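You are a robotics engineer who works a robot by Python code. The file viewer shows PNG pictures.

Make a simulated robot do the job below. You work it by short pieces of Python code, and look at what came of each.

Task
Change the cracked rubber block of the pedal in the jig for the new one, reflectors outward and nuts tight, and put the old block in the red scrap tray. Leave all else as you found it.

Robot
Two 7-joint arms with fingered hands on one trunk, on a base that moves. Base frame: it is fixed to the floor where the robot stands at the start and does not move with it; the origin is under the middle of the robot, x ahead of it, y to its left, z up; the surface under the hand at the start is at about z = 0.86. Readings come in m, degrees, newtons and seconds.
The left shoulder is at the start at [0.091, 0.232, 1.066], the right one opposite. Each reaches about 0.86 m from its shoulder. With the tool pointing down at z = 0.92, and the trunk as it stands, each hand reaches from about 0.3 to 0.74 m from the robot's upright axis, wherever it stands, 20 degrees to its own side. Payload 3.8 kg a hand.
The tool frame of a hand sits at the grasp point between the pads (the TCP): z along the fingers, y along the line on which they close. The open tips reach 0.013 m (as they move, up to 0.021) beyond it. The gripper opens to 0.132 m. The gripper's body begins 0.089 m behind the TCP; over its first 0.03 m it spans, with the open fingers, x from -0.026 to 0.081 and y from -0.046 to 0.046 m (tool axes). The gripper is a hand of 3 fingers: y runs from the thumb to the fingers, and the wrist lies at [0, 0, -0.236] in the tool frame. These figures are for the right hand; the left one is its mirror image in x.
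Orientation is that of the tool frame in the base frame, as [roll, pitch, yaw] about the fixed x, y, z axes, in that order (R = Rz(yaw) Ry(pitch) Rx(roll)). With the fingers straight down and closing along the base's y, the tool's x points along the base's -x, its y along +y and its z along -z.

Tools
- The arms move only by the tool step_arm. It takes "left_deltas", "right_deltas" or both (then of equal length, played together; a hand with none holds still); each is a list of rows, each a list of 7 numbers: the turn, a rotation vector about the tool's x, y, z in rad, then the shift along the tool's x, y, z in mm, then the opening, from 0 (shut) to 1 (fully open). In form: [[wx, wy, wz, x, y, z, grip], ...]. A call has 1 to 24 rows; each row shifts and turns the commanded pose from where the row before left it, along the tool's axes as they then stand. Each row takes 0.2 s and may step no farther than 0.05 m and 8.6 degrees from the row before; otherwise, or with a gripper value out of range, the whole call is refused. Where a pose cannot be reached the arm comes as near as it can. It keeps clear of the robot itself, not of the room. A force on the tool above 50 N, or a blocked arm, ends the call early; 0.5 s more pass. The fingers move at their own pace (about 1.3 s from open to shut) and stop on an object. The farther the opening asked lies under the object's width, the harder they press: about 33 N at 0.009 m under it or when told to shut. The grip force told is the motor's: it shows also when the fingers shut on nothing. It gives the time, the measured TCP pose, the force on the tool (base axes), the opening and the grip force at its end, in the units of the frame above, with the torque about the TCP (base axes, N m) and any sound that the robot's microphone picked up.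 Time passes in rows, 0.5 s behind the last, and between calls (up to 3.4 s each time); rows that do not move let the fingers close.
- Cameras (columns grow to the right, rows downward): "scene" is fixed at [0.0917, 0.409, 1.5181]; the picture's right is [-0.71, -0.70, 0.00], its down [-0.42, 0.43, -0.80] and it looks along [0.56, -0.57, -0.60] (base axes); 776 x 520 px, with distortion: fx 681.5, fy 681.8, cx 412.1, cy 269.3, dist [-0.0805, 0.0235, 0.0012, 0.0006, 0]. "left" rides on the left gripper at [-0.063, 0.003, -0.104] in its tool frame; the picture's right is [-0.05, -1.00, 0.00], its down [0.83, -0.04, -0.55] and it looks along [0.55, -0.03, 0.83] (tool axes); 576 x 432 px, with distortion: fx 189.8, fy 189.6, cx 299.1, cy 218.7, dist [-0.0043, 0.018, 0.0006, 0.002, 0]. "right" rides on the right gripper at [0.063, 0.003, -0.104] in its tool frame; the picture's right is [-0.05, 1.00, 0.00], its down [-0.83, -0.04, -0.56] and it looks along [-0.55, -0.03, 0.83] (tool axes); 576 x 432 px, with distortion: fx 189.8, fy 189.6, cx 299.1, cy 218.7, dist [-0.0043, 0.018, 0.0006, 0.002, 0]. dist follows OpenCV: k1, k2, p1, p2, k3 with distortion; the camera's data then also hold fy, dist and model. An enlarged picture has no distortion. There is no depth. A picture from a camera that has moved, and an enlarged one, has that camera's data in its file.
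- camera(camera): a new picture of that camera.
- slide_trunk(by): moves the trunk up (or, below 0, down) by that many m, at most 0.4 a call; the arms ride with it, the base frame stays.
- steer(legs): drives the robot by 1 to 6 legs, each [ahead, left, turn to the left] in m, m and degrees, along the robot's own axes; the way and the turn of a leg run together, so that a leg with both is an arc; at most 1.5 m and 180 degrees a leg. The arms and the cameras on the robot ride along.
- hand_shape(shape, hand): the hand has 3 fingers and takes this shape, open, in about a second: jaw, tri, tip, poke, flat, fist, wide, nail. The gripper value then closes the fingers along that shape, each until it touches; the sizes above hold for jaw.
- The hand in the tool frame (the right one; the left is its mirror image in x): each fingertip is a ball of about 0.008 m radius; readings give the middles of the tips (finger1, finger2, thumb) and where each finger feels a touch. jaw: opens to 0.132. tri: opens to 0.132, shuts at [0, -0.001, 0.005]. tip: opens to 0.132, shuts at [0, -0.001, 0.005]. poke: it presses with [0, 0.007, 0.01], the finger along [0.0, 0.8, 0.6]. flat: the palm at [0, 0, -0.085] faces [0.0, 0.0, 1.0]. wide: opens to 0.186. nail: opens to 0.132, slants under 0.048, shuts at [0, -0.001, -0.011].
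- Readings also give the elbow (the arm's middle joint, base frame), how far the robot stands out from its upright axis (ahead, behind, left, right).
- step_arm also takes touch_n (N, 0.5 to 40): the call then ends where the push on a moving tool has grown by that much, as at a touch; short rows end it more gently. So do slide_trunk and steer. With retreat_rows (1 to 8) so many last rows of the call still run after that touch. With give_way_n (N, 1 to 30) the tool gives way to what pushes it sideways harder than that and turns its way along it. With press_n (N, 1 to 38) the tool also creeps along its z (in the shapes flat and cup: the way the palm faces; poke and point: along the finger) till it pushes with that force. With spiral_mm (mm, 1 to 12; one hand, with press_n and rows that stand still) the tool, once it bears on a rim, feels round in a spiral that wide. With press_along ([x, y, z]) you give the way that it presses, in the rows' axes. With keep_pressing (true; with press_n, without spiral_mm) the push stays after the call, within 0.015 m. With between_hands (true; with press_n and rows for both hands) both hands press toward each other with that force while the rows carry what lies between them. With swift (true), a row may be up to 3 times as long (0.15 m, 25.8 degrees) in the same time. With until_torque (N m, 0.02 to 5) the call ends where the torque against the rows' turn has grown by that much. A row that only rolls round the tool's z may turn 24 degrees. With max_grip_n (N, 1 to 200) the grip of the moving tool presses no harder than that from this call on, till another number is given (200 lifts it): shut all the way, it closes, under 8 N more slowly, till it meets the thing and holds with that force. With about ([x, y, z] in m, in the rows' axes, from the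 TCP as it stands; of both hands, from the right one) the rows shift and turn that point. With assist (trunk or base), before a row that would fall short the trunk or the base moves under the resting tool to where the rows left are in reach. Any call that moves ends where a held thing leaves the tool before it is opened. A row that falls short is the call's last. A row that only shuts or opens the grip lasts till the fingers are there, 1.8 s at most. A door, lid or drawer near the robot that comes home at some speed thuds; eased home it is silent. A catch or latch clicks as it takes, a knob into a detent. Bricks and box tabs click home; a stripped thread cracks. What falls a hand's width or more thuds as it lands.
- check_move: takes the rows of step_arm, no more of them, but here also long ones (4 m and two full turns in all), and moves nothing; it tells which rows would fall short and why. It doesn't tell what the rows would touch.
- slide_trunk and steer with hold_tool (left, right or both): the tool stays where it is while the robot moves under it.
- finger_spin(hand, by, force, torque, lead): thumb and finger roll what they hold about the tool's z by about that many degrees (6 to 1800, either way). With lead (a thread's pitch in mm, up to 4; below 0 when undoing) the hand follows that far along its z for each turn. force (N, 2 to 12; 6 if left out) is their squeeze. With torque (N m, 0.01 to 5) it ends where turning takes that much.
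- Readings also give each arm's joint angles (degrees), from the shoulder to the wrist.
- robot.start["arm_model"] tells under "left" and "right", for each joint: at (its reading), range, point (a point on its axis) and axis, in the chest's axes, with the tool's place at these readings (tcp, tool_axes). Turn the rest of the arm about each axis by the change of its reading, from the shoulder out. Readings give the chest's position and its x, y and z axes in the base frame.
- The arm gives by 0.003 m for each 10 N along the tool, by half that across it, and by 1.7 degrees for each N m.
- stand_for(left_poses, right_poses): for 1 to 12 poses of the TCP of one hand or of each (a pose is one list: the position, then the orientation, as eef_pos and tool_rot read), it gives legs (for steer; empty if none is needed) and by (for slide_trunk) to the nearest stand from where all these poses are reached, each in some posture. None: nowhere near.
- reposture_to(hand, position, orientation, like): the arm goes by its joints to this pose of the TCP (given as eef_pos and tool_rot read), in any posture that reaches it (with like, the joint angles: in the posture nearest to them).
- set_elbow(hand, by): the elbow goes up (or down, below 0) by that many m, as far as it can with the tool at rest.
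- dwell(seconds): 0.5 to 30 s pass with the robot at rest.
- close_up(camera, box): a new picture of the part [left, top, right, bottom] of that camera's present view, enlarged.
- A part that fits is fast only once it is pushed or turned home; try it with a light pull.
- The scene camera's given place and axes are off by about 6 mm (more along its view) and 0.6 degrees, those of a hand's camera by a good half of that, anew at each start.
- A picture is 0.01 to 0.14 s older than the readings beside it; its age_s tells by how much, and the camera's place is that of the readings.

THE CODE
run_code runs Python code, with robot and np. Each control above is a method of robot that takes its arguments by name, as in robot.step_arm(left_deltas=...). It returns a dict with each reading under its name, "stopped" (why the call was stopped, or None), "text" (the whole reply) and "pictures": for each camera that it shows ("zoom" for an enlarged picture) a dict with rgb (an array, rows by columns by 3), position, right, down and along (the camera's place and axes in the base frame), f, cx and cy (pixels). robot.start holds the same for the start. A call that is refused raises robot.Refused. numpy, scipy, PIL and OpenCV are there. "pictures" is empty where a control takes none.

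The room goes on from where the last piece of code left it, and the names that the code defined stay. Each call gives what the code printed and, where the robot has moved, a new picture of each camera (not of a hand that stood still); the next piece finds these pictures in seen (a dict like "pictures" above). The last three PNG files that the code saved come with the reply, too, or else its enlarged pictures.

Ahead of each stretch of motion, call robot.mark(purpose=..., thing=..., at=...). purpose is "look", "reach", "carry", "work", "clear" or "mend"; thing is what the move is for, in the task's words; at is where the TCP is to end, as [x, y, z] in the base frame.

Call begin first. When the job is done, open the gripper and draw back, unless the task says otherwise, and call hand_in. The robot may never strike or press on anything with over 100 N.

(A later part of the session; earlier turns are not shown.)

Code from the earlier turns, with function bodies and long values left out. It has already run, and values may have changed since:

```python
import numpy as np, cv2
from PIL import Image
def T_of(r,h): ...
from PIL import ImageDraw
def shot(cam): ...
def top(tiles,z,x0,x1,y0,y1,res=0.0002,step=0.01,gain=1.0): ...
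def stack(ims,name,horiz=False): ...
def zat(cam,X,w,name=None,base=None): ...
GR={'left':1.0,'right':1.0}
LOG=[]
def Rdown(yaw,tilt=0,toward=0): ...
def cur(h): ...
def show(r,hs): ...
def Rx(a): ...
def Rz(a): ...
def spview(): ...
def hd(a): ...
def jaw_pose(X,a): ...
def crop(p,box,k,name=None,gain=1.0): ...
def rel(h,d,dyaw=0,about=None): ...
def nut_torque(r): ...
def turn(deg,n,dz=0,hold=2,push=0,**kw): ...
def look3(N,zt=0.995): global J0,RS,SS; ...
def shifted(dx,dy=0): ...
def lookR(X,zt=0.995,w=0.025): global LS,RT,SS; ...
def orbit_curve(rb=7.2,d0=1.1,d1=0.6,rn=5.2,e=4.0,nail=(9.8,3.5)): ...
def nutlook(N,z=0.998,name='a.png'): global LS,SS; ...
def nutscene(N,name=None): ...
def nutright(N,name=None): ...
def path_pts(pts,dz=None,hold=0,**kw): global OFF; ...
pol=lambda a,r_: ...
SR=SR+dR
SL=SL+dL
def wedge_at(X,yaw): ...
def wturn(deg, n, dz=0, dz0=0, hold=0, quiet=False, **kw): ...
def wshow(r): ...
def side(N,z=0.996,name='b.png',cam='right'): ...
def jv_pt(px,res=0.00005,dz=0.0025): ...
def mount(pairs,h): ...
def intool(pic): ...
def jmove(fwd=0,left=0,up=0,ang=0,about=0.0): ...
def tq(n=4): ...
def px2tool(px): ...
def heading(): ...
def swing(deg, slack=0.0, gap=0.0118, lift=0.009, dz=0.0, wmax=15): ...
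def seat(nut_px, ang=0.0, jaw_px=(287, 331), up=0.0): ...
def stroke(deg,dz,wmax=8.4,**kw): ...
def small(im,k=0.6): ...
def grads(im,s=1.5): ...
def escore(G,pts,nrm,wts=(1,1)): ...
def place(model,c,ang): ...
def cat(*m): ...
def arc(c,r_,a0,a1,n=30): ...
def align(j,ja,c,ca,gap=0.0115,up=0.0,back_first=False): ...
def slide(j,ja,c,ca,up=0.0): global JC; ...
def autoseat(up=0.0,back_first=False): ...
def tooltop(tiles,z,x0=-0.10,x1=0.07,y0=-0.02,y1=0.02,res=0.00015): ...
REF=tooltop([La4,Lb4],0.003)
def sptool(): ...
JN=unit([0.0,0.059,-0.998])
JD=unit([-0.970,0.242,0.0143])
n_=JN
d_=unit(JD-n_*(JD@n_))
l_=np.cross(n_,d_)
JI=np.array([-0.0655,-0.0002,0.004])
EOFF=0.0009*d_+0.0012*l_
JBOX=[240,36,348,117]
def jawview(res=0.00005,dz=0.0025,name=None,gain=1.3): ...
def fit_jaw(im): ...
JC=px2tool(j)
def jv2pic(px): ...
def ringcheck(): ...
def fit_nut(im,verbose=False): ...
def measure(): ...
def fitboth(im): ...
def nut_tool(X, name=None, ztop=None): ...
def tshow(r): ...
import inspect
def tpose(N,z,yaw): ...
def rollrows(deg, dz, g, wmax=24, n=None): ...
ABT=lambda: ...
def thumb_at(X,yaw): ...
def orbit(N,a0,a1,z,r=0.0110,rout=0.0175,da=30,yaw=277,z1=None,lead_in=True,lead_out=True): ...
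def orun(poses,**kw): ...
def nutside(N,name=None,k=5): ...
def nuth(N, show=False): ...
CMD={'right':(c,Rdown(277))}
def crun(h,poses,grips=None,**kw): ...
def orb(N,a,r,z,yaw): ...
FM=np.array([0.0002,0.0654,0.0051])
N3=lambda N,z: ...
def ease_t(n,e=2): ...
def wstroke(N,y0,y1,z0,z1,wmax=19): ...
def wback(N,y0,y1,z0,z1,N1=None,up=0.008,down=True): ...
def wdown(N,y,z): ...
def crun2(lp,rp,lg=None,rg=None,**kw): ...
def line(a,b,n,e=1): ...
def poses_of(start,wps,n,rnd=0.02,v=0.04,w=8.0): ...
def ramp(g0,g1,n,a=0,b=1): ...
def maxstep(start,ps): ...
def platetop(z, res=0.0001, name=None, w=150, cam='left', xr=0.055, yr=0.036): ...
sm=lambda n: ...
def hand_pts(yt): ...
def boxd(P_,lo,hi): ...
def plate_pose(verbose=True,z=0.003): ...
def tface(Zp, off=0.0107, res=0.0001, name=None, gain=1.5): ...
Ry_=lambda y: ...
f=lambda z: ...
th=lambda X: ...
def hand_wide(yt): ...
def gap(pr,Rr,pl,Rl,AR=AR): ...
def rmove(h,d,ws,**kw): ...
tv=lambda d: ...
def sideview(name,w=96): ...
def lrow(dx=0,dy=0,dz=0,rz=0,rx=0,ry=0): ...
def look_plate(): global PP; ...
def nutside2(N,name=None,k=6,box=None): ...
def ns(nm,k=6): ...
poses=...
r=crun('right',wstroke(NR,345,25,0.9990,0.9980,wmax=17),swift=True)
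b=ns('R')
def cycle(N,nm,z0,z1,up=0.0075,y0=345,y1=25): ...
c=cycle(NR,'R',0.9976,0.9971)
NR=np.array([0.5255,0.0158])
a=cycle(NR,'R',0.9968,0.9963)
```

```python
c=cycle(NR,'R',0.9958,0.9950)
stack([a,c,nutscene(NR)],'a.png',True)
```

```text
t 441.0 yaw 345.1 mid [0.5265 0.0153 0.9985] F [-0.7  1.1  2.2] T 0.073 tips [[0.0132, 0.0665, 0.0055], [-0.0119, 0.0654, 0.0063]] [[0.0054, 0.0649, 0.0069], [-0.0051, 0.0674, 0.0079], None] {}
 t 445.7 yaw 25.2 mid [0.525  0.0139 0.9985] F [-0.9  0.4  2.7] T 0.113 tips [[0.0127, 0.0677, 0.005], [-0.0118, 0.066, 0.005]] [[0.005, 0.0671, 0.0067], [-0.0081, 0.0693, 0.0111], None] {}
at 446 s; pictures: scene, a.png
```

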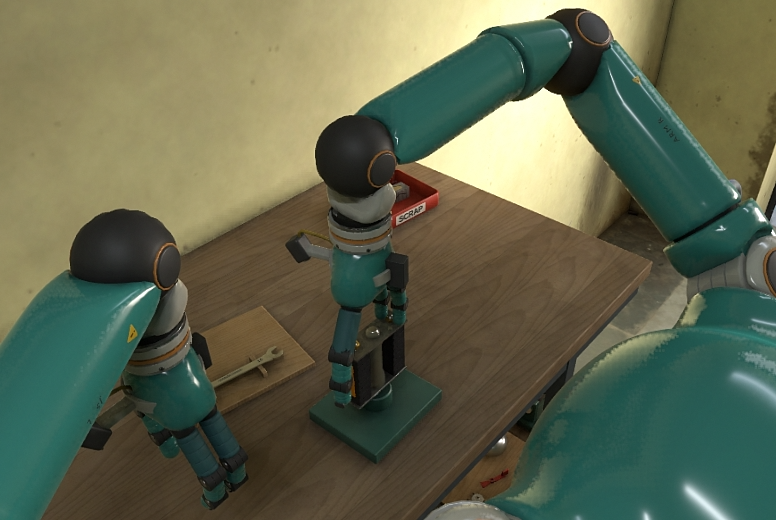

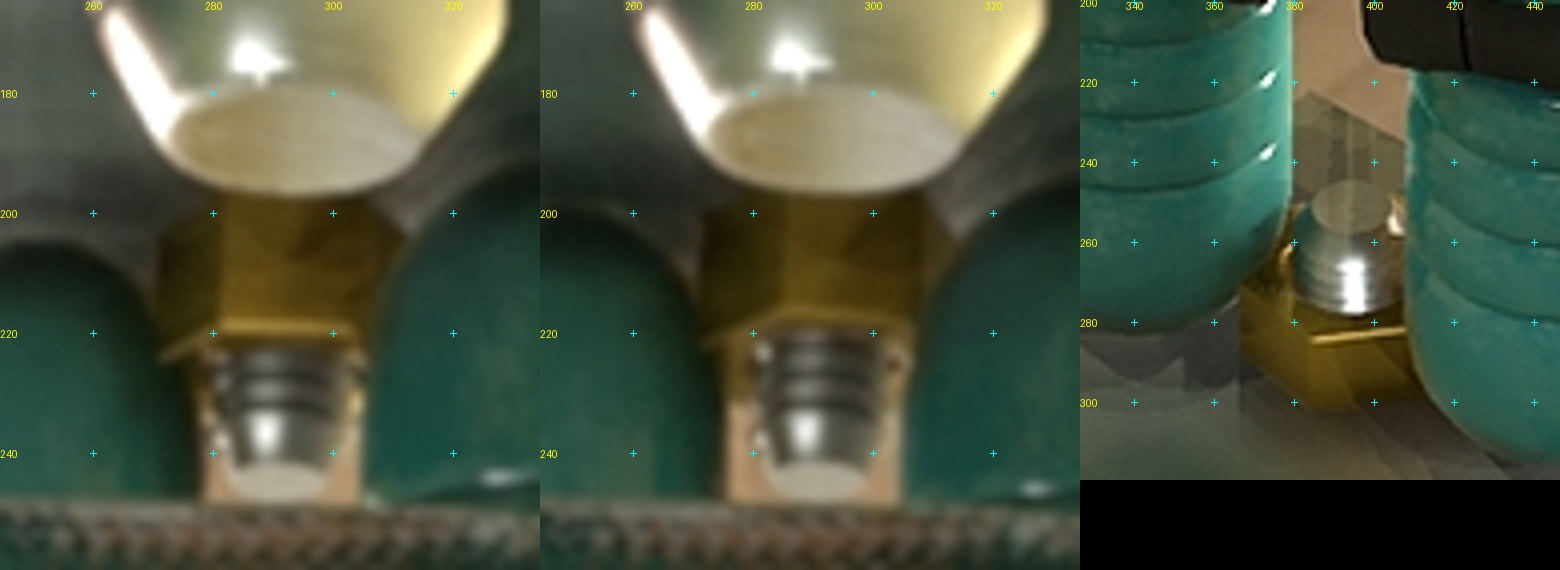

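```python
NL=np.array([0.5177,0.0777])
robot.mark(purpose='reach',thing='second nut',at=[float(v) for v in wedge_at(N3(NL,1.006),345)[0]])
poses=[wedge_at(N3(NR,0.9985),25),wedge_at(N3(NR,1.005),28)]
for t in ease_t(16): s_=np.clip((t-0.1)/0.75,0,1);s_=s_*s_*(3-2*s_);poses.append(wedge_at(N3(NR+(NL-NR)*s_,1.0095+0.003*np.sin(np.pi*t)),28+317*t))
poses+=[wedge_at(N3(NL,1.007),345),wedge_at(N3(NL,1.0055),345)]
r=crun('right',poses,swift=True);wshow(r);print(r['right_eef_pos'],CMD['right'][0])
Z=zat('right',N3(NL,1.0),96,'b.png');a=ns('L');stack([a,nutscene(NL)],'a.png',True)
```

```text
t 450.0 yaw 345.4 mid [0.5168 0.0768 1.0091] F [ 0.3 -0.2  1.1] T -0.013 tips [[0.0119, 0.0663, 0.0048], [-0.0116, 0.0661, 0.005]] None {}
[0.5333, 0.1409, 1.0139] [0.5344 0.1409 1.0106]
at 450 s; pictures: scene, right, b.png, a.png
```

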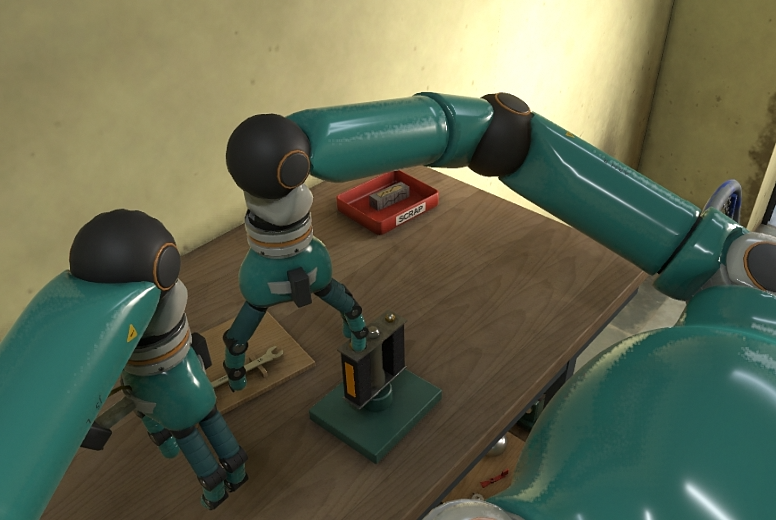

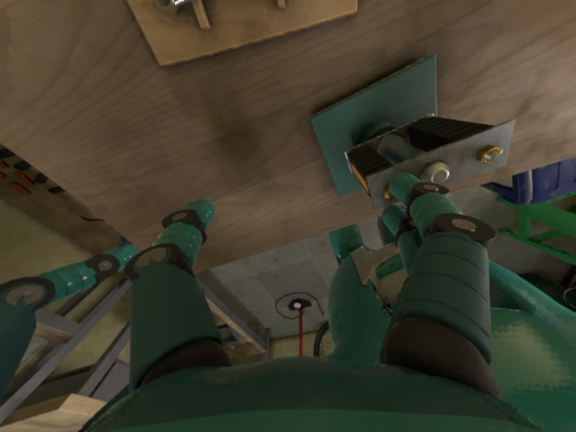

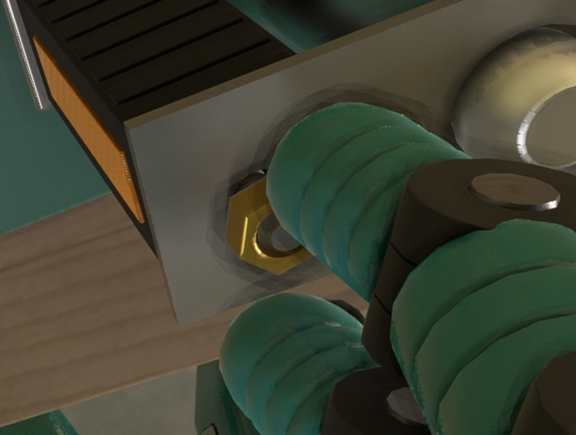

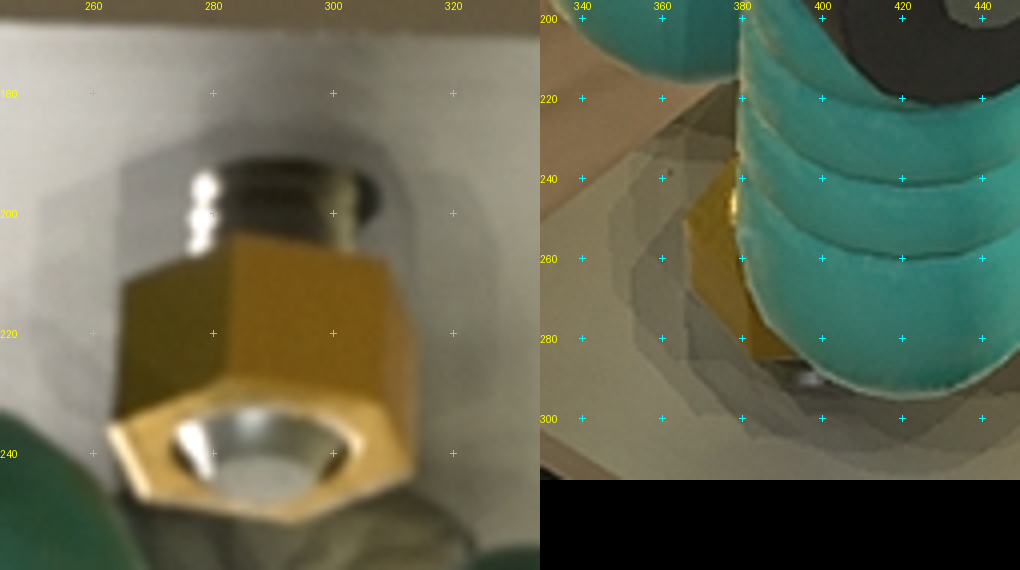

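```python
CMD['right']=(cur('right')[0],Rdown(345));NL=np.array([0.5174,0.0772])
robot.mark(purpose='work',thing='second nut',at=[float(v) for v in wedge_at(N3(NL,0.999),25)[0]])
r=crun('right',[wedge_at(N3(NL,1.0058),345)]+wdown(NL,345,0.9998));wshow(r);b=ns('L')
r=crun('right',wstroke(NL,345,25,0.9995,0.9987,wmax=16),swift=True);wshow(r);c=ns('L')
stack([a,b,c],'a.png',True)
```

```text
t 451.1 yaw 345.4 mid [0.5166 0.0752 1.0017] F [-0.4 -0.4  2.9] T 0.009 tips [[0.0117, 0.0669, 0.0047], [-0.0121, 0.0656, 0.0045]] [[0.0053, 0.0651, 0.0069], [-0.0052, 0.0655, 0.0069], None] {}
 t 455.8 yaw 25.6 mid [0.5176 0.0764 0.9998] F [ 1.1 -0.6  1.2] T 0.002 tips [[0.0123, 0.0651, 0.0061], [-0.0121, 0.0656, 0.0045]] [[0.0047, 0.0666, 0.006], [-0.0051, 0.0655, 0.005], None] {}
at 456 s; pictures: scene, right, a.png
```

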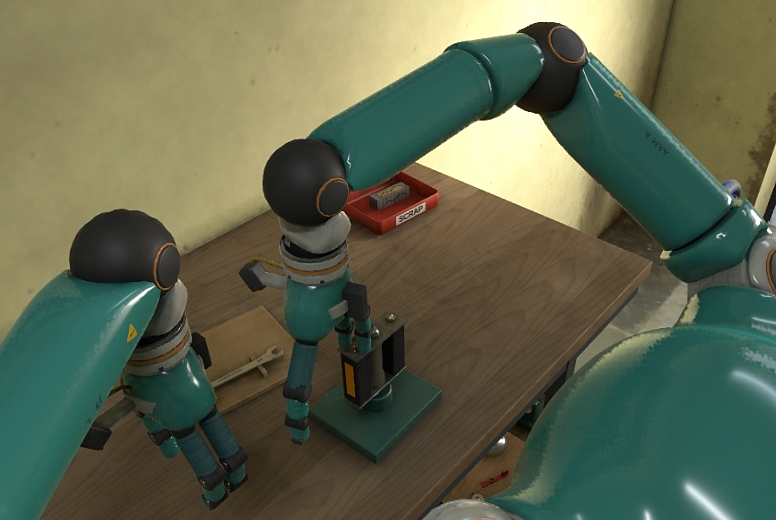

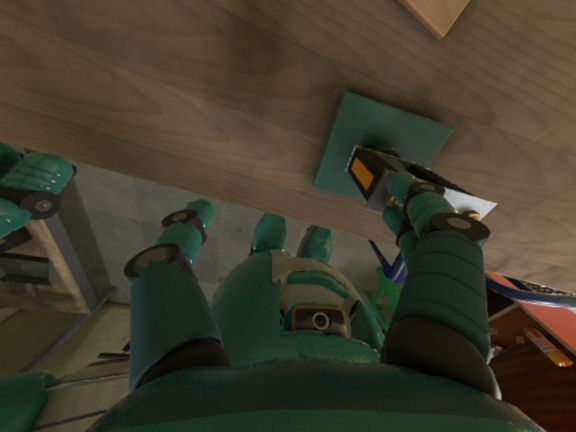

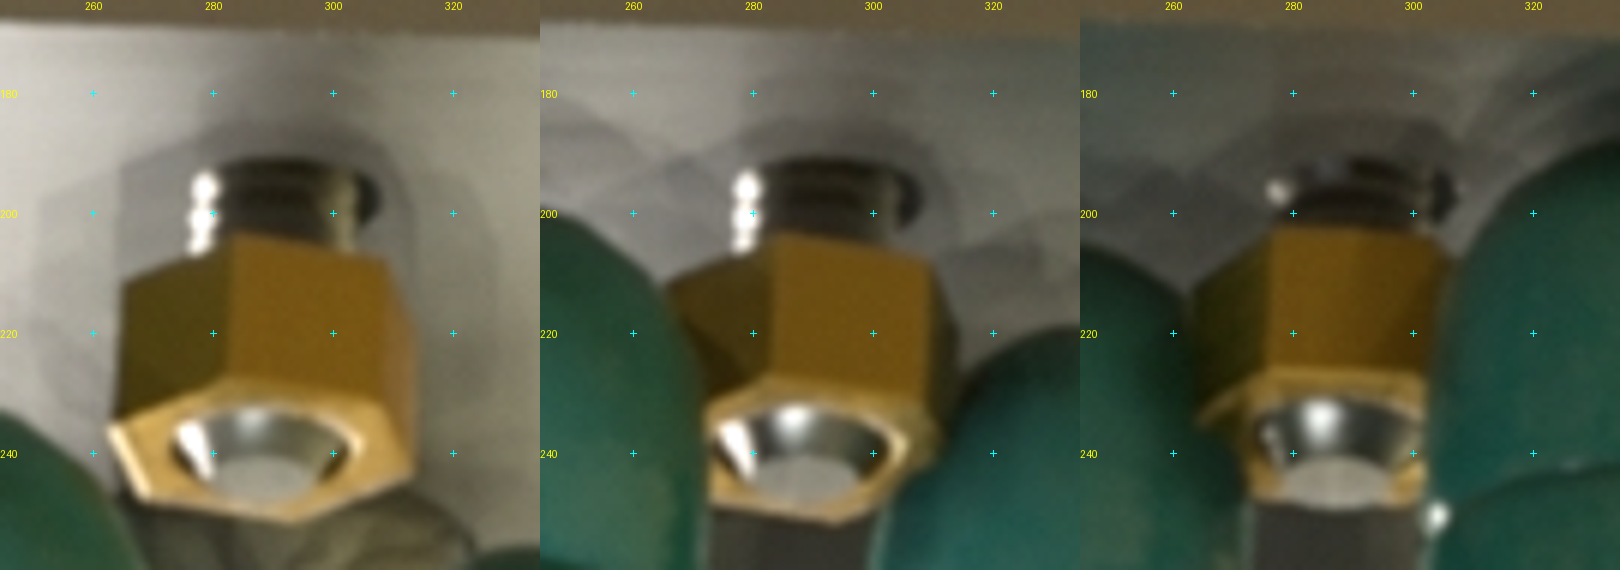

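```python
a=cycle(NL,'L',0.9986,0.9979);b=cycle(NL,'L',0.9979,0.9972);c=cycle(NL,'L',0.9972,0.9964)
stack([a,b,c],'a.png',True)
```

```text
t 460.4 yaw 345.3 mid [0.5188 0.077  1.0006] F [-1.2  0.1  2.4] T -0.001 tips [[0.0121, 0.0678, 0.0049], [-0.0121, 0.0649, 0.0052]] [[0.0055, 0.065, 0.0072], [-0.0048, 0.067, 0.0073], None] {}
 t 465.0 yaw 25.6 mid [0.5181 0.0778 0.9985] F [ 0.9 -1.6 -0.1] T -0.047 tips [[0.0123, 0.0657, 0.0048], [-0.0116, 0.0662, 0.0037]] [[0.0062, 0.0667, 0.0053], [-0.0063, 0.0657, 0.005], None] {}
 t 469.9 yaw 345.3 mid [0.5174 0.0765 0.9998] F [1.4 0.3 1. ] T -0.065 tips [[0.012, 0.0665, 0.0053], [-0.0117, 0.066, 0.0054]] [[0.0049, 0.0662, 0.007], [-0.0049, 0.0667, 0.0066], None] {}
 t 474.5 yaw 25.4 mid [0.5168 0.079  1.0003] F [-0.6 -0.1  0.4] T 0.068 tips [[0.0115, 0.0662, 0.0048], [-0.0123, 0.0638, 0.0064]] [[0.0059, 0.0669, 0.0076], [-0.0047, 0.0667, 0.0074], None] {}
 t 479.3 yaw 345.5 mid [0.5175 0.0762 1.0007] F [-0.1 -0.5  2.1] T 0.038 tips [[0.0115, 0.0662, 0.0048], [-0.0118, 0.066, 0.0043]] [[0.0045, 0.0664, 0.0079], [-0.0051, 0.0645, 0.0072], None] {}
 t 484.0 yaw 25.3 mid [0.5171 0.079  0.9991] F [-2.1 -1.9  1.2] T 0.078 tips [[0.0122, 0.067, 0.0053], [-0.0118, 0.0638, 0.006]] [[0.0051, 0.0675, 0.0082], [-0.0049, 0.0646, 0.0078], None] {}
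at 484 s; pictures: scene, a.png
```

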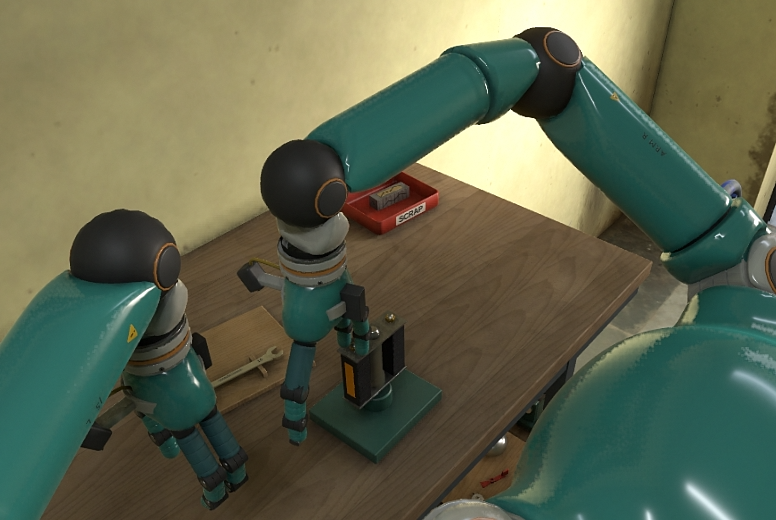

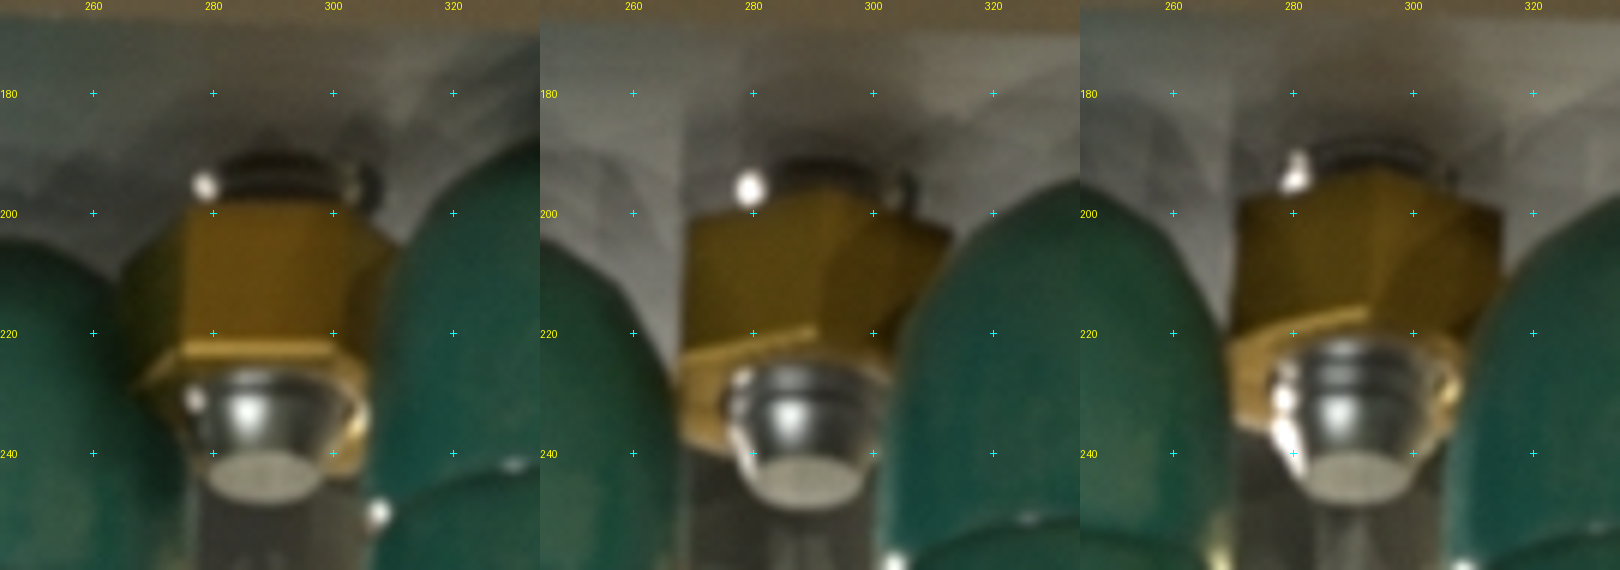

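```python
a=cycle(NL,'L',0.9948,0.9940,up=0.0085)
stack([c,a],'a.png',True)
```

```text
t 488.5 yaw 345.6 mid [0.5177 0.0755 1.0006] F [ 0.7 -0.7  2.8] T 0.004 tips [[0.0122, 0.067, 0.0053], [-0.0115, 0.0655, 0.0054]] [[0.0058, 0.0654, 0.0079], [-0.0051, 0.0652, 0.008], None] {}
 t 493.2 yaw 25.3 mid [0.5167 0.0774 0.998 ] F [-0.8 -1.9  1.1] T 0.022 tips [[0.0121, 0.068, 0.0051], [-0.0124, 0.065, 0.0061]] [[0.005, 0.0678, 0.0074], [-0.006, 0.0653, 0.0068], None] {}
at 493 s; pictures: scene, a.png
```

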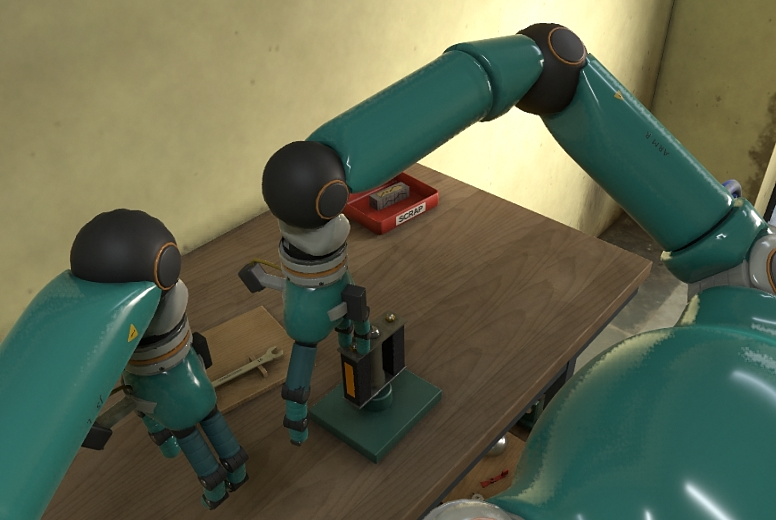

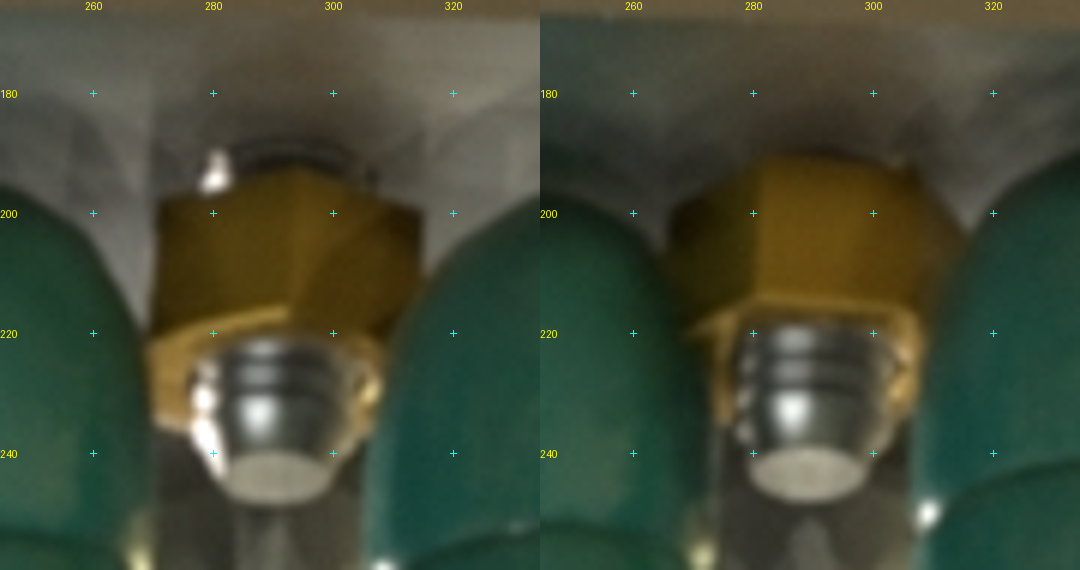

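```python
c=cycle(NL,'L',0.9922,0.9916,up=0.0085)
stack([a,c],'a.png',True)
print(JI,JD,JN,EOFF,JBOX,JC,d_,l_,n_);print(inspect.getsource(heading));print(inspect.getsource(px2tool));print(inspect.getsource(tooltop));print(REF if not isinstance(REF,(Image.Image,np.ndarray)) else type(REF))
```

```text
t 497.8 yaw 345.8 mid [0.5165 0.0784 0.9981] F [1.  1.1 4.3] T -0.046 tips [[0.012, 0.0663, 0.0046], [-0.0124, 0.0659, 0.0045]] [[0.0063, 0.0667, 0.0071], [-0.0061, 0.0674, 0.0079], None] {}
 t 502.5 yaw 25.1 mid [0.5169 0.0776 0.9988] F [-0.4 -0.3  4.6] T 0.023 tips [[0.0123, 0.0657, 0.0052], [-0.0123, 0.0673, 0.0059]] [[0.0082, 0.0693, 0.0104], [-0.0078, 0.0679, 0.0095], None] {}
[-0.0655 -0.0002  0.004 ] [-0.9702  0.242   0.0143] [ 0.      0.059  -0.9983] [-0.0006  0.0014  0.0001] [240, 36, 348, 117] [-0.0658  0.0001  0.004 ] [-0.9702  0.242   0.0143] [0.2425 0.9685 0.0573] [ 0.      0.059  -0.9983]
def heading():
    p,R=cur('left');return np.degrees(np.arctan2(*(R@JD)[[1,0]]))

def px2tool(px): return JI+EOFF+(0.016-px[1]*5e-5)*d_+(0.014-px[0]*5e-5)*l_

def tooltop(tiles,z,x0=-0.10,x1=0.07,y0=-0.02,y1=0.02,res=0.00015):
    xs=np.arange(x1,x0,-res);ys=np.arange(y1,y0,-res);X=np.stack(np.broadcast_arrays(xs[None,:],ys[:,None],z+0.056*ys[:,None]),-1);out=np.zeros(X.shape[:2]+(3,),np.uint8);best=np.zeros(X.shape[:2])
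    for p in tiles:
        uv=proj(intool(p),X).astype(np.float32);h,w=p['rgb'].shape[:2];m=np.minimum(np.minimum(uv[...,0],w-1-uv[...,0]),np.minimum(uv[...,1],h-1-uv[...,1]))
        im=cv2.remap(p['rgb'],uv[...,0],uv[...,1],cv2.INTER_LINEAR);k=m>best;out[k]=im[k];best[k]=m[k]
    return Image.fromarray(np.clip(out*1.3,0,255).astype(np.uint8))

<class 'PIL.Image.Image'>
at 502 s; pictures: scene, a.png
```

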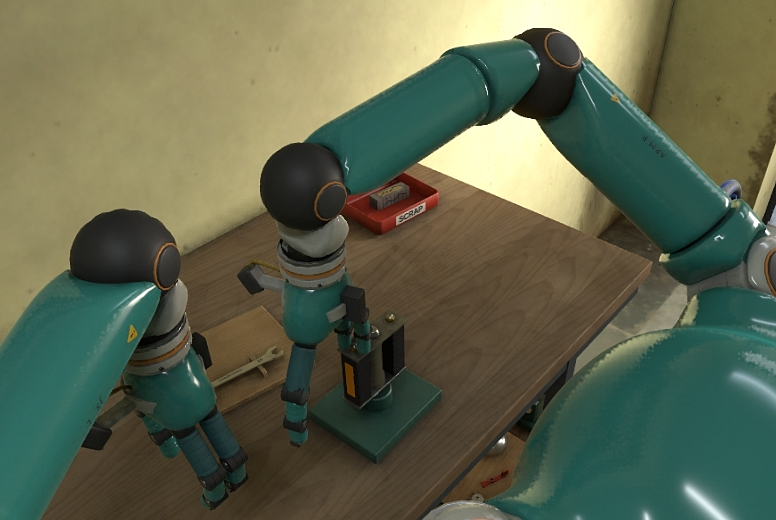

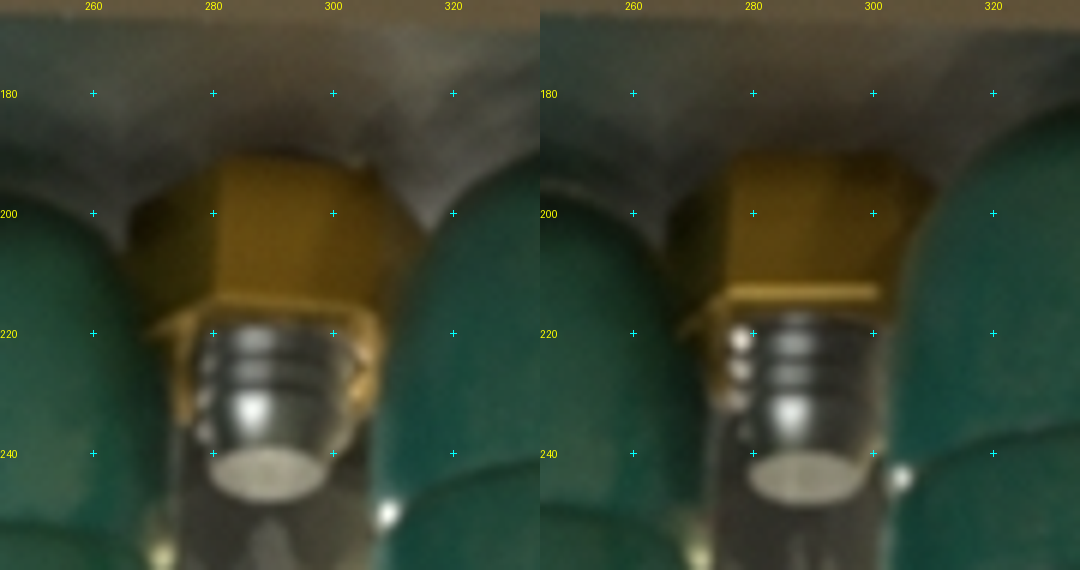

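```python
for l in LOG:
    if 44<l['t']<212 and 'left_eef_pos' in l:
        p,R=T_of(l,'left');F=np.array(l.get('left_mean force',l['left_ft_force']));M=np.array(l['left_moment'])
        if l['t']>85: 
            N=SR if np.linalg.norm((p+R@JC)[:2]-np.array(SR[:2]))<np.linalg.norm((p+R@JC)[:2]-np.array(SL[:2])) else SL
            print('%.1f'%l['t'],p,'yaw %.1f'%(l['left_tool_rot'][2]),'hd %.1f'%np.degrees(np.arctan2(*(R@JD)[[1,0]])),'F',F,'m' if 'left_mean force' in l else ' ','Mz %.2f'%M[2],'T %.2f'%(M+np.cross(p-np.r_[N[:2],p[2]],F))[2],'gf',l['left_finger_force'],'R' if N is SR else 'L',(l['stopped'] or '')[:40],[v for k,v in l.items() if 'sound' in k or 'heard' in k] or '')
```

```text
89.0 [0.4393 0.054  1.0015] yaw 150.5 hd -15.5 F [ 0.8  1.5 -0.3]   Mz -0.02 T -0.18 gf 16.3 R  
90.0 [0.4515 0.069  1.0019] yaw 139.7 hd -26.3 F [-1.7  0.6 -0.7]   Mz 0.00 T 0.05 gf 16.3 R  
91.2 [0.4612 0.0654 1.0013] yaw 139.8 hd -26.2 F [0.1 1.2 0.2]   Mz 0.04 T -0.04 gf 15.9 R  
93.5 [ 0.454  -0.0257  1.0022] yaw -150.5 hd 43.5 F [ 0.7  0.  -0.5]   Mz -0.05 T -0.02 gf 16.1 R  
94.0 [ 0.4541 -0.0259  1.0019] yaw -150.7 hd 43.3 F [-0.35  0.03 -0.38] m Mz 0.00 T -0.02 gf 16.3 R  
94.5 [ 0.454  -0.0259  1.0019] yaw -150.7 hd 43.3 F [ 0.23  0.3  -0.49] m Mz -0.01 T -0.02 gf 16.0 R  
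95.0 [ 0.454  -0.0259  1.002 ] yaw -150.7 hd 43.3 F [ 0.54 -0.13 -0.9 ] m Mz -0.01 T 0.02 gf 16.3 R  
98.2 [ 0.588  -0.0345  1.0013] yaw -38.2 hd 155.8 F [ 1.6 -0.9  0.2]   Mz -0.05 T -0.03 gf 15.6 R  
98.7 [ 0.5879 -0.0345  1.0013] yaw -38.4 hd 155.6 F [ 1.66 -0.59 -0.14] m Mz -0.03 T 0.01 gf 16.4 R  
99.2 [ 0.5879 -0.0345  1.0013] yaw -38.4 hd 155.6 F [ 2.3  -0.85  0.13] m Mz -0.05 T 0.01 gf 16.3 R  
99.7 [ 0.5879 -0.0345  1.0012] yaw -38.5 hd 155.5 F [ 1.95 -0.82 -0.63] m Mz -0.04 T 0.00 gf 15.3 R  
103.8 [0.4513 0.075  1.0015] yaw 139.2 hd -26.8 F [-0.2  0.2  0.5]   Mz 0.01 T 0.01 gf 16.2 R  
105.3 [0.4637 0.0693 1.0001] yaw 136.6 hd -29.4 F [-0.8  1.  -0.1]   Mz 0.03 T 0.01 gf 16.4 R  
110.4 [ 0.5904 -0.0328  1.0004] yaw -38.6 hd 155.4 F [-0.1 -0.4 -0.1]   Mz -0.01 T -0.04 gf 16.3 R  
114.5 [0.454  0.0743 1.0015] yaw 136.7 hd -29.3 F [ 0.3 -0.4 -0.5]   Mz 0.01 T 0.02 gf 15.9 R  
116.1 [0.4551 0.0697 1.0025] yaw 139.2 hd -26.8 F [-0.8  0.5  0.2]   Mz 0.00 T 0.01 gf 16.1 R stopped in row 6 (left hand): the force  
117.4 [0.4417 0.0523 1.0019] yaw 154.1 hd -11.9 F [-0.6 -0.4 -0.4]   Mz -0.01 T 0.05 gf 16.4 R  
118.7 [0.4508 0.0502 1.0028] yaw 154.1 hd -11.9 F [-0.4 -0.5  0.5]   Mz -0.01 T 0.04 gf 16.1 R  
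123.3 [ 0.5876 -0.0338  1.0018] yaw -38.1 hd 155.9 F [ 1.6 -1.9  0.6]   Mz -0.01 T -0.05 gf 15.5 R  
127.3 [0.4514 0.0718 1.0003] yaw 138.7 hd -27.3 F [-0.8 -0.5 -0.2]   Mz 0.03 T 0.11 gf 16.3 R  
127.9 [0.4528 0.0726 1.0001] yaw 138.8 hd -27.2 F [-1.6  0.1  0.1]   Mz 0.03 T 0.12 gf 16.5 R  
129.3 [0.4638 0.0677 1.0017] yaw 138.7 hd -27.3 F [-1.5  0.3 -0.4]   Mz -0.01 T 0.05 gf 16.1 R  
134.3 [ 0.5904 -0.0342  1.003 ] yaw -38.0 hd 156.0 F [-0.4  0.  -0.7]   Mz -0.05 T -0.07 gf 15.9 R  
138.6 [0.5119 0.1713 1.0024] yaw 90.0 hd -76.0 F [ 0.9  0.4 -0.1]   Mz 0.00 T -0.09 gf 16.2 L  
142.4 [0.6714 0.0962 0.9688] yaw 54.0 hd -112.0 F [-0.4  0.4 -0.8]   Mz -0.01 T 0.08 gf 15.9 R  
145.0 [0.6761 0.1535 0.9084] yaw 54.0 hd -112.0 F [0.1 0.6 0.6]   Mz -0.01 T 0.08 gf 16.0 L  
147.3 [0.6793 0.1612 0.9061] yaw 52.9 hd -112.8 F [-0.8  0.   0.1]   Mz 0.04 T 0.11 gf 0.0 L  
149.5 [0.6772 0.1462 0.8853] yaw 80.2 hd -85.8 F [ 0.  -0.5 -0.1]   Mz 0.02 T -0.06 gf 0.0 L  
151.3 [0.679  0.1455 0.8848] yaw 80.2 hd -85.8 F [ 0.09 -0.25  0.41] m Mz 0.01 T -0.04 gf 5.4 L  
151.9 [0.679  0.1453 0.8848] yaw 80.2 hd -85.8 F [-0.07  0.01  0.03] m Mz -0.01 T -0.00 gf 10.6 L  
152.4 [0.679  0.1453 0.8849] yaw 80.2 hd -85.8 F [ 0.07  0.08 -0.37] m Mz -0.01 T -0.00 gf 15.1 L  
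155.4 [0.5109 0.154  1.0045] yaw 91.7 hd -74.3 F [-0.1 -0.6 -0.7]   Mz 0.03 T 0.04 gf 15.1 L  
156.3 [0.5029 0.1531 1.0002] yaw 96.9 hd -69.1 F [-0.6 -0.8 -0.6]   Mz 0.02 T 0.08 gf 14.8 L  
157.1 [0.5127 0.1531 1.    ] yaw 89.5 hd -76.5 F [ 0.4  1.  -0.1]   Mz 0.03 T -0.01 gf 14.6 L  
158.4 [0.5168 0.1438 0.9995] yaw 89.6 hd -76.4 F [-0.9  0.8  0. ]   Mz -0.04 T 0.02 gf 15.5 L  
162.8 [0.4815 0.0212 0.9983] yaw -125.1 hd 68.9 F [-0.3  0.3 -0.1]   Mz -0.01 T -0.04 gf 15.1 L  
167.7 [0.5615 0.1416 1.0003] yaw 51.9 hd -114.1 F [ 0.5  1.  -0.6]   Mz -0.01 T 0.00 gf 14.8 L  
168.4 [0.5578 0.1414 0.9996] yaw 54.1 hd -111.9 F [ 0.5  0.4 -0.8]   Mz 0.02 T 0.00 gf 14.7 L  
169.8 [0.5539 0.1316 0.9997] yaw 54.1 hd -111.9 F [ 1.  -0.5 -0.3]   Mz 0.02 T -0.05 gf 15.1 L  
174.8 [0.4789 0.0229 0.9984] yaw -124.3 hd 69.7 F [-0.3 -0.4  1. ]   Mz -0.03 T -0.03 gf 15.2 L  
179.5 [0.5594 0.1418 1.0006] yaw 53.8 hd -112.2 F [0.5 0.1 0.3]   Mz -0.02 T -0.05 gf 15.3 L  
180.2 [0.5609 0.141  1.0012] yaw 53.4 hd -112.6 F [ 0.2  1.1 -1.2]   Mz 0.02 T 0.05 gf 14.8 L  
180.9 [0.5602 0.1402 1.0002] yaw 53.9 hd -112.1 F [ 0.1 -0.5 -0.2]   Mz -0.01 T -0.04 gf 15.3 L  
181.6 [0.5605 0.1408 1.0003] yaw 53.4 hd -112.6 F [-0.6  0.9 -0.4]   Mz -0.02 T 0.06 gf 15.0 L  
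183.0 [0.5561 0.1296 1.0012] yaw 53.3 hd -112.7 F [ 0.1  1.3 -0.6]   Mz -0.03 T 0.01 gf 15.4 L  
188.0 [0.4805 0.0215 0.9995] yaw -124.4 hd 69.6 F [-0.3  0.7  0.2]   Mz -0.04 T -0.08 gf 15.6 L  
192.7 [0.5619 0.1417 0.9997] yaw 53.7 hd -112.3 F [ 0.  -0.2 -0.9]   Mz -0.02 T -0.03 gf 14.8 L  
193.4 [0.5595 0.1405 0.9988] yaw 53.8 hd -112.2 F [ 0.  -0.5  0.3]   Mz -0.01 T -0.03 gf 15.0 L  
194.7 [0.5553 0.13   0.9999] yaw 53.7 hd -112.3 F [-0.1  1.7 -0.9]   Mz -0.03 T 0.04 gf 15.1 L  
199.6 [0.479  0.022  0.9997] yaw -124.4 hd 69.6 F [ 1.4  0.7 -0.5]   Mz -0.07 T -0.02 gf 14.9 L  
204.8 [0.6801 0.1522 0.8935] yaw 85.0 hd -81.0 F [ 0.1 -0.1 -1. ]   Mz -0.03 T -0.05 gf 15.3 L  
206.7 [0.683  0.1503 0.8846] yaw 85.0 hd -81.0 F [-0.1  0.7  0.9]   Mz 0.03 T 0.15 gf 14.7 L stopped in row 6 (left hand): the force  
208.2 [0.683  0.1503 0.8844] yaw 85.0 hd -81.0 F [ 0.17 -0.14  0.45] m Mz 0.00 T -0.04 gf 0.0 L  
209.1 [0.683  0.1503 0.8844] yaw 85.0 hd -81.0 F [-0.1  0.3 -0.4]   Mz -0.01 T 0.05 gf 0.1 L
at 502 s; pictures: none, as the robot has not moved
```

```python
for l in LOG:
    if 18<l['t']<89 and 'left_eef_pos' in l and l['left_finger_force']>3:
        p,R=T_of(l,'left');F=np.array(l.get('left_mean force',l['left_ft_force']));M=np.array(l['left_moment'])
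        N=SR if np.linalg.norm((p+R@JC)[:2]-np.array(SR[:2]))<np.linalg.norm((p+R@JC)[:2]-np.array(SL[:2])) else SL
        if l['t']<50 or l['t']>84: print('%.1f'%l['t'],p,'yaw %.1f'%(l['left_tool_rot'][2]),'F',F,'m' if 'left_mean force' in l else ' ','Mz %.2f'%M[2],'T %.2f'%(M+np.cross(p-np.r_[N[:2],p[2]],F))[2],'gf',l['left_finger_force'],'R' if N is SR else 'L',(l['stopped'] or '')[:60],[v for k,v in l.items() if 'sound' in k or 'heard' in k] or '')
REF.save('a.png');S=shot('scene');top([zat('scene',[0.68,0.15,0.883],200,base=S)],0.8833,0.65,0.71,0.05,0.25).save('b.png')
```

```text
18.6 [0.6783 0.1581 0.8835] yaw 86.5 F [-0.7   0.1   1.35] m Mz -0.03 T 0.04 gf 4.5 L  
21.9 [0.6766 0.1565 0.8864] yaw 87.0 F [0.07 0.01 0.11] m Mz -0.03 T -0.03 gf 5.1 L  
22.5 [0.6767 0.1565 0.8864] yaw 87.0 F [-0.29  0.12  0.02] m Mz 0.02 T 0.06 gf 9.8 L  
23.2 [0.6767 0.1565 0.8865] yaw 87.0 F [ 0.02 -0.28  0.01] m Mz 0.01 T -0.04 gf 15.9 L  
26.9 [0.4212 0.0803 1.007 ] yaw 174.7 F [-0.5  0.8 -0.1]   Mz -0.01 T -0.09 gf 15.7 L  
28.0 [0.427  0.0828 1.0004] yaw 174.6 F [ 0.1  0.2 -0.2]   Mz -0.01 T -0.03 gf 16.4 L  
29.6 [0.4398 0.0849 1.0011] yaw 174.6 F [-0.7  0.4  0.3]   Mz 0.01 T -0.01 gf 16.0 L  
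30.6 [0.4411 0.0753 1.002 ] yaw -179.2 F [-2.5  1.2 -0.1]   Mz -0.02 T -0.11 gf 16.1 L  
31.3 [0.4408 0.0699 1.001 ] yaw -175.6 F [-3.7  1.   0.4]   Mz 0.03 T -0.07 gf 15.8 L  
32.4 [0.4435 0.0559 1.0002] yaw -164.9 F [-2.79 -0.09  0.03] m Mz 0.03 T -0.02 gf 15.9 L  
33.7 [0.4512 0.0377 1.0001] yaw -150.5 F [-2.52 -0.8  -0.19] m Mz 0.00 T -0.04 gf 16.5 L  
36.5 [0.4333 0.0211 1.0005] yaw 173.9 F [-0.3  0.1 -0.3]   Mz -0.02 T -0.03 gf 16.3 R  
37.9 [0.4444 0.0228 0.9999] yaw 174.0 F [-0.8  0.1 -0.1]   Mz -0.01 T -0.01 gf 15.9 R  
39.2 [0.4457 0.0112 0.9996] yaw -178.3 F [1.3 0.6 0.4]   Mz 0.02 T -0.02 gf 16.0 R  
40.5 [0.4459 0.0009 1.0007] yaw -170.1 F [-1.27 -0.06 -0.41] m Mz -0.01 T -0.02 gf 15.6 R  
41.9 [ 0.4571 -0.0246  1.0006] yaw -149.9 F [-0.3 -0.5 -1.4]   Mz -0.03 T -0.01 gf 15.8 R  
45.3 [0.3939 0.2204 1.0006] yaw -86.2 F [ 0.2 -0.4 -0.9]   Mz 0.02 T 0.04 gf 16.1 L  
47.0 [0.5249 0.2186 1.    ] yaw -86.3 F [ 0.7  0.  -0.5]   Mz -0.01 T -0.11 gf 16.1 L  
47.9 [0.5247 0.2187 1.0004] yaw -86.2 F [ 0.1  0.2 -0.5]   Mz -0.02 T -0.03 gf 16.1 L  
84.3 [0.5258 0.2198 1.0002] yaw -86.2 F [ 0.17 -0.53 -0.35] m Mz 0.00 T -0.03 gf 15.8 L  
at 502 s; pictures: a.png, b.png
```

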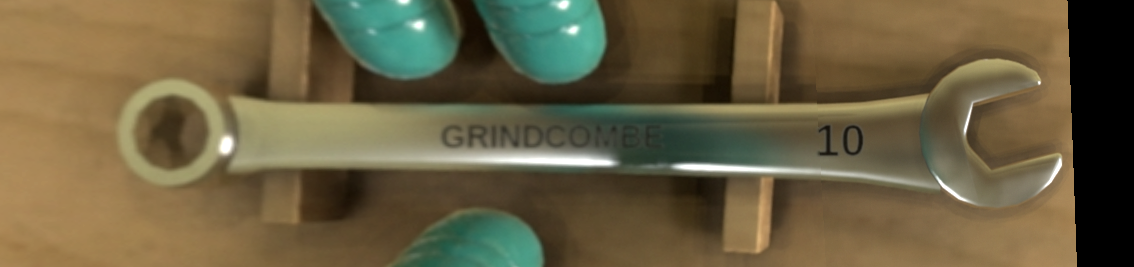

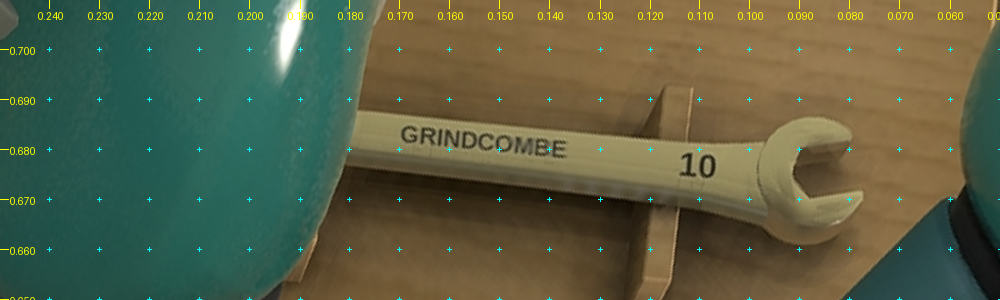

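```python
CMD['left']=cur('left');CMD['right']=cur('right');p,R=CMD['right'];pl,Rl=CMD['left']
RS=(np.array([0.527,-0.20,1.035]),Rdown(274));GS=(np.array([0.6815,0.1505,0.8855]),Rdown(84.7)@Rx(-3.2))
rp=[(p+[0,0,0.004],R),(p+[0,0,0.014],R),(p+[0,-0.004,0.027],Rz(4)@R)];q=rp[-1][0]
for t in ease_t(16): rp.append((q+(RS[0]-q)*t+[0,0,0.012*np.sin(np.pi*t)],Rdown(29+245*t)))
lp=[CMD['left']]*2;e=GS[0]+[0,0,0.028]
for t in ease_t(17,3):
    s_=np.clip((t-0.35)/0.65,0,1);s_=s_*s_*(3-2*s_)
    lp.append((np.r_[pl[:2]+(e[:2]-pl[:2])*t+np.array([0.02,0.025])*np.sin(np.pi*t),pl[2]+(e[2]-pl[2])*s_],Rdown(277+(84.7-277)*t)@Rx(-3.2*t)))
print(maxstep(CMD['right'],rp),maxstep(CMD['left'],lp),[float(gap(*a,*b)[0]) for a,b in zip(rp,lp)])
robot.mark(purpose='reach',thing='spanner',at=[float(v) for v in GS[0]])
r=crun2(lp,rp,lg=ramp(GR['left'],0.3,19,0.3,0.8),rg=ramp(0.88,0.45,19,0.2,0.7),swift=True);show(r,['left','right'])
spview().save('a.png')
```

```text
(np.float64(0.024), np.float64(17.7)) (np.float64(0.023), np.float64(13.9)) [0.0482, 0.0482, 0.0494, 0.0527, 0.0516, 0.0589, 0.0781, 0.1079, 0.1363, 0.1388, 0.1511, 0.1668, 0.189, 0.2179, 0.2379, 0.2452, 0.2601, 0.2624, 0.2598]
t 506.8 left [0.6814, 0.1491, 0.9138] [176.8, -0.1, 84.6] F [0.0, -0.2, -0.2] M [0.02, -0.01, 0.0] w 0.0408 gf 0.1
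t 506.8 right [0.53, -0.1999, 1.0291] [179.8, 0.8, -85.7] F [0.8, 0.2, -0.1] M [0.02, 0.01, 0.01] w 0.0596 gf 0.1
{"left joints allow a turn about the tool's z of": [40.0, -300.0], "right joints allow a turn about the tool's z of": [290.0, -60.0]}
at 507 s; pictures: scene, right, left, a.png
```

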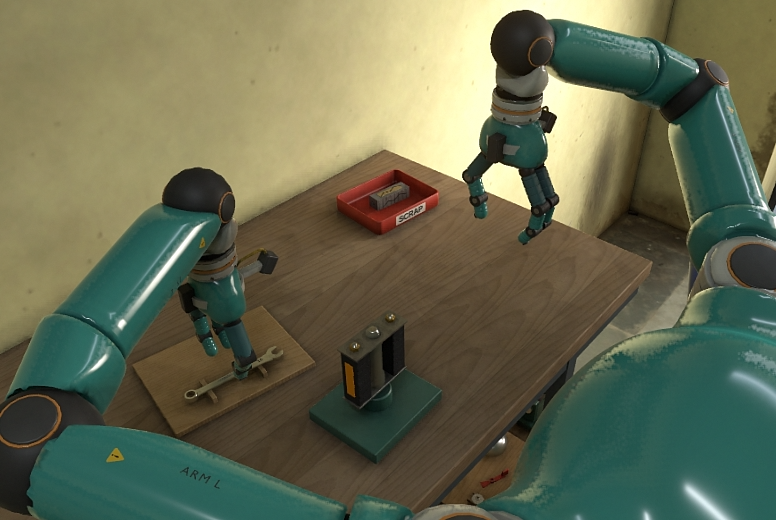

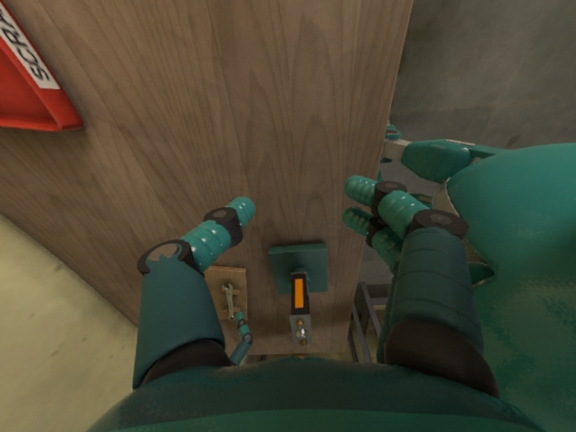

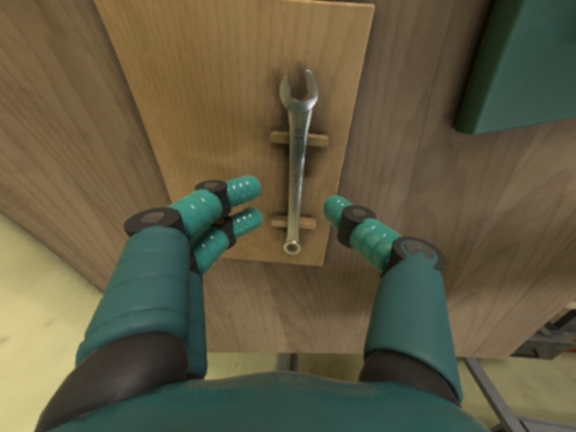

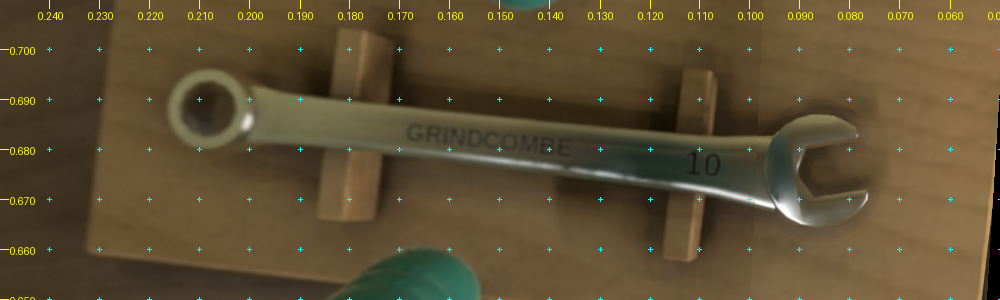

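```python
CMD['left']=cur('left');GS=(np.array([0.6823,0.1497,0.8855]),Rdown(84.3)@Rx(-3.2))
r=crun('left',line(CMD['left'],GS,6,2),ramp(0.3,0.17,6,0,0.7),max_grip_n=5);show(r,['left']);print(r['left_fingertips'])
def mark_len(im):
    d=ImageDraw.Draw(im)
    for x in range(-90,70,10): u=(0.07-x*1e-3)/0.00015;d.line([u,128,u,138],fill=(255,0,0));d.text((u-8,0),str(x),fill=(255,255,0))
    return im
stack([REF,mark_len(sptool())],'a.png')
```

```text
t 508.5 left [0.6837, 0.1503, 0.8866] [176.6, 0.2, 84.3] F [0.2, 0.2, 0.3] M [-0.01, -0.03, -0.01] w 0.023 gf 0.1
{"left joints allow a turn about the tool's z of": [40.0, -300.0]}
[[-0.0126, 0.0191, 0.0044], [0.0119, 0.0195, 0.0043], [0.0002, -0.0189, 0.0039]]
at 508 s; pictures: scene, left, a.png
```

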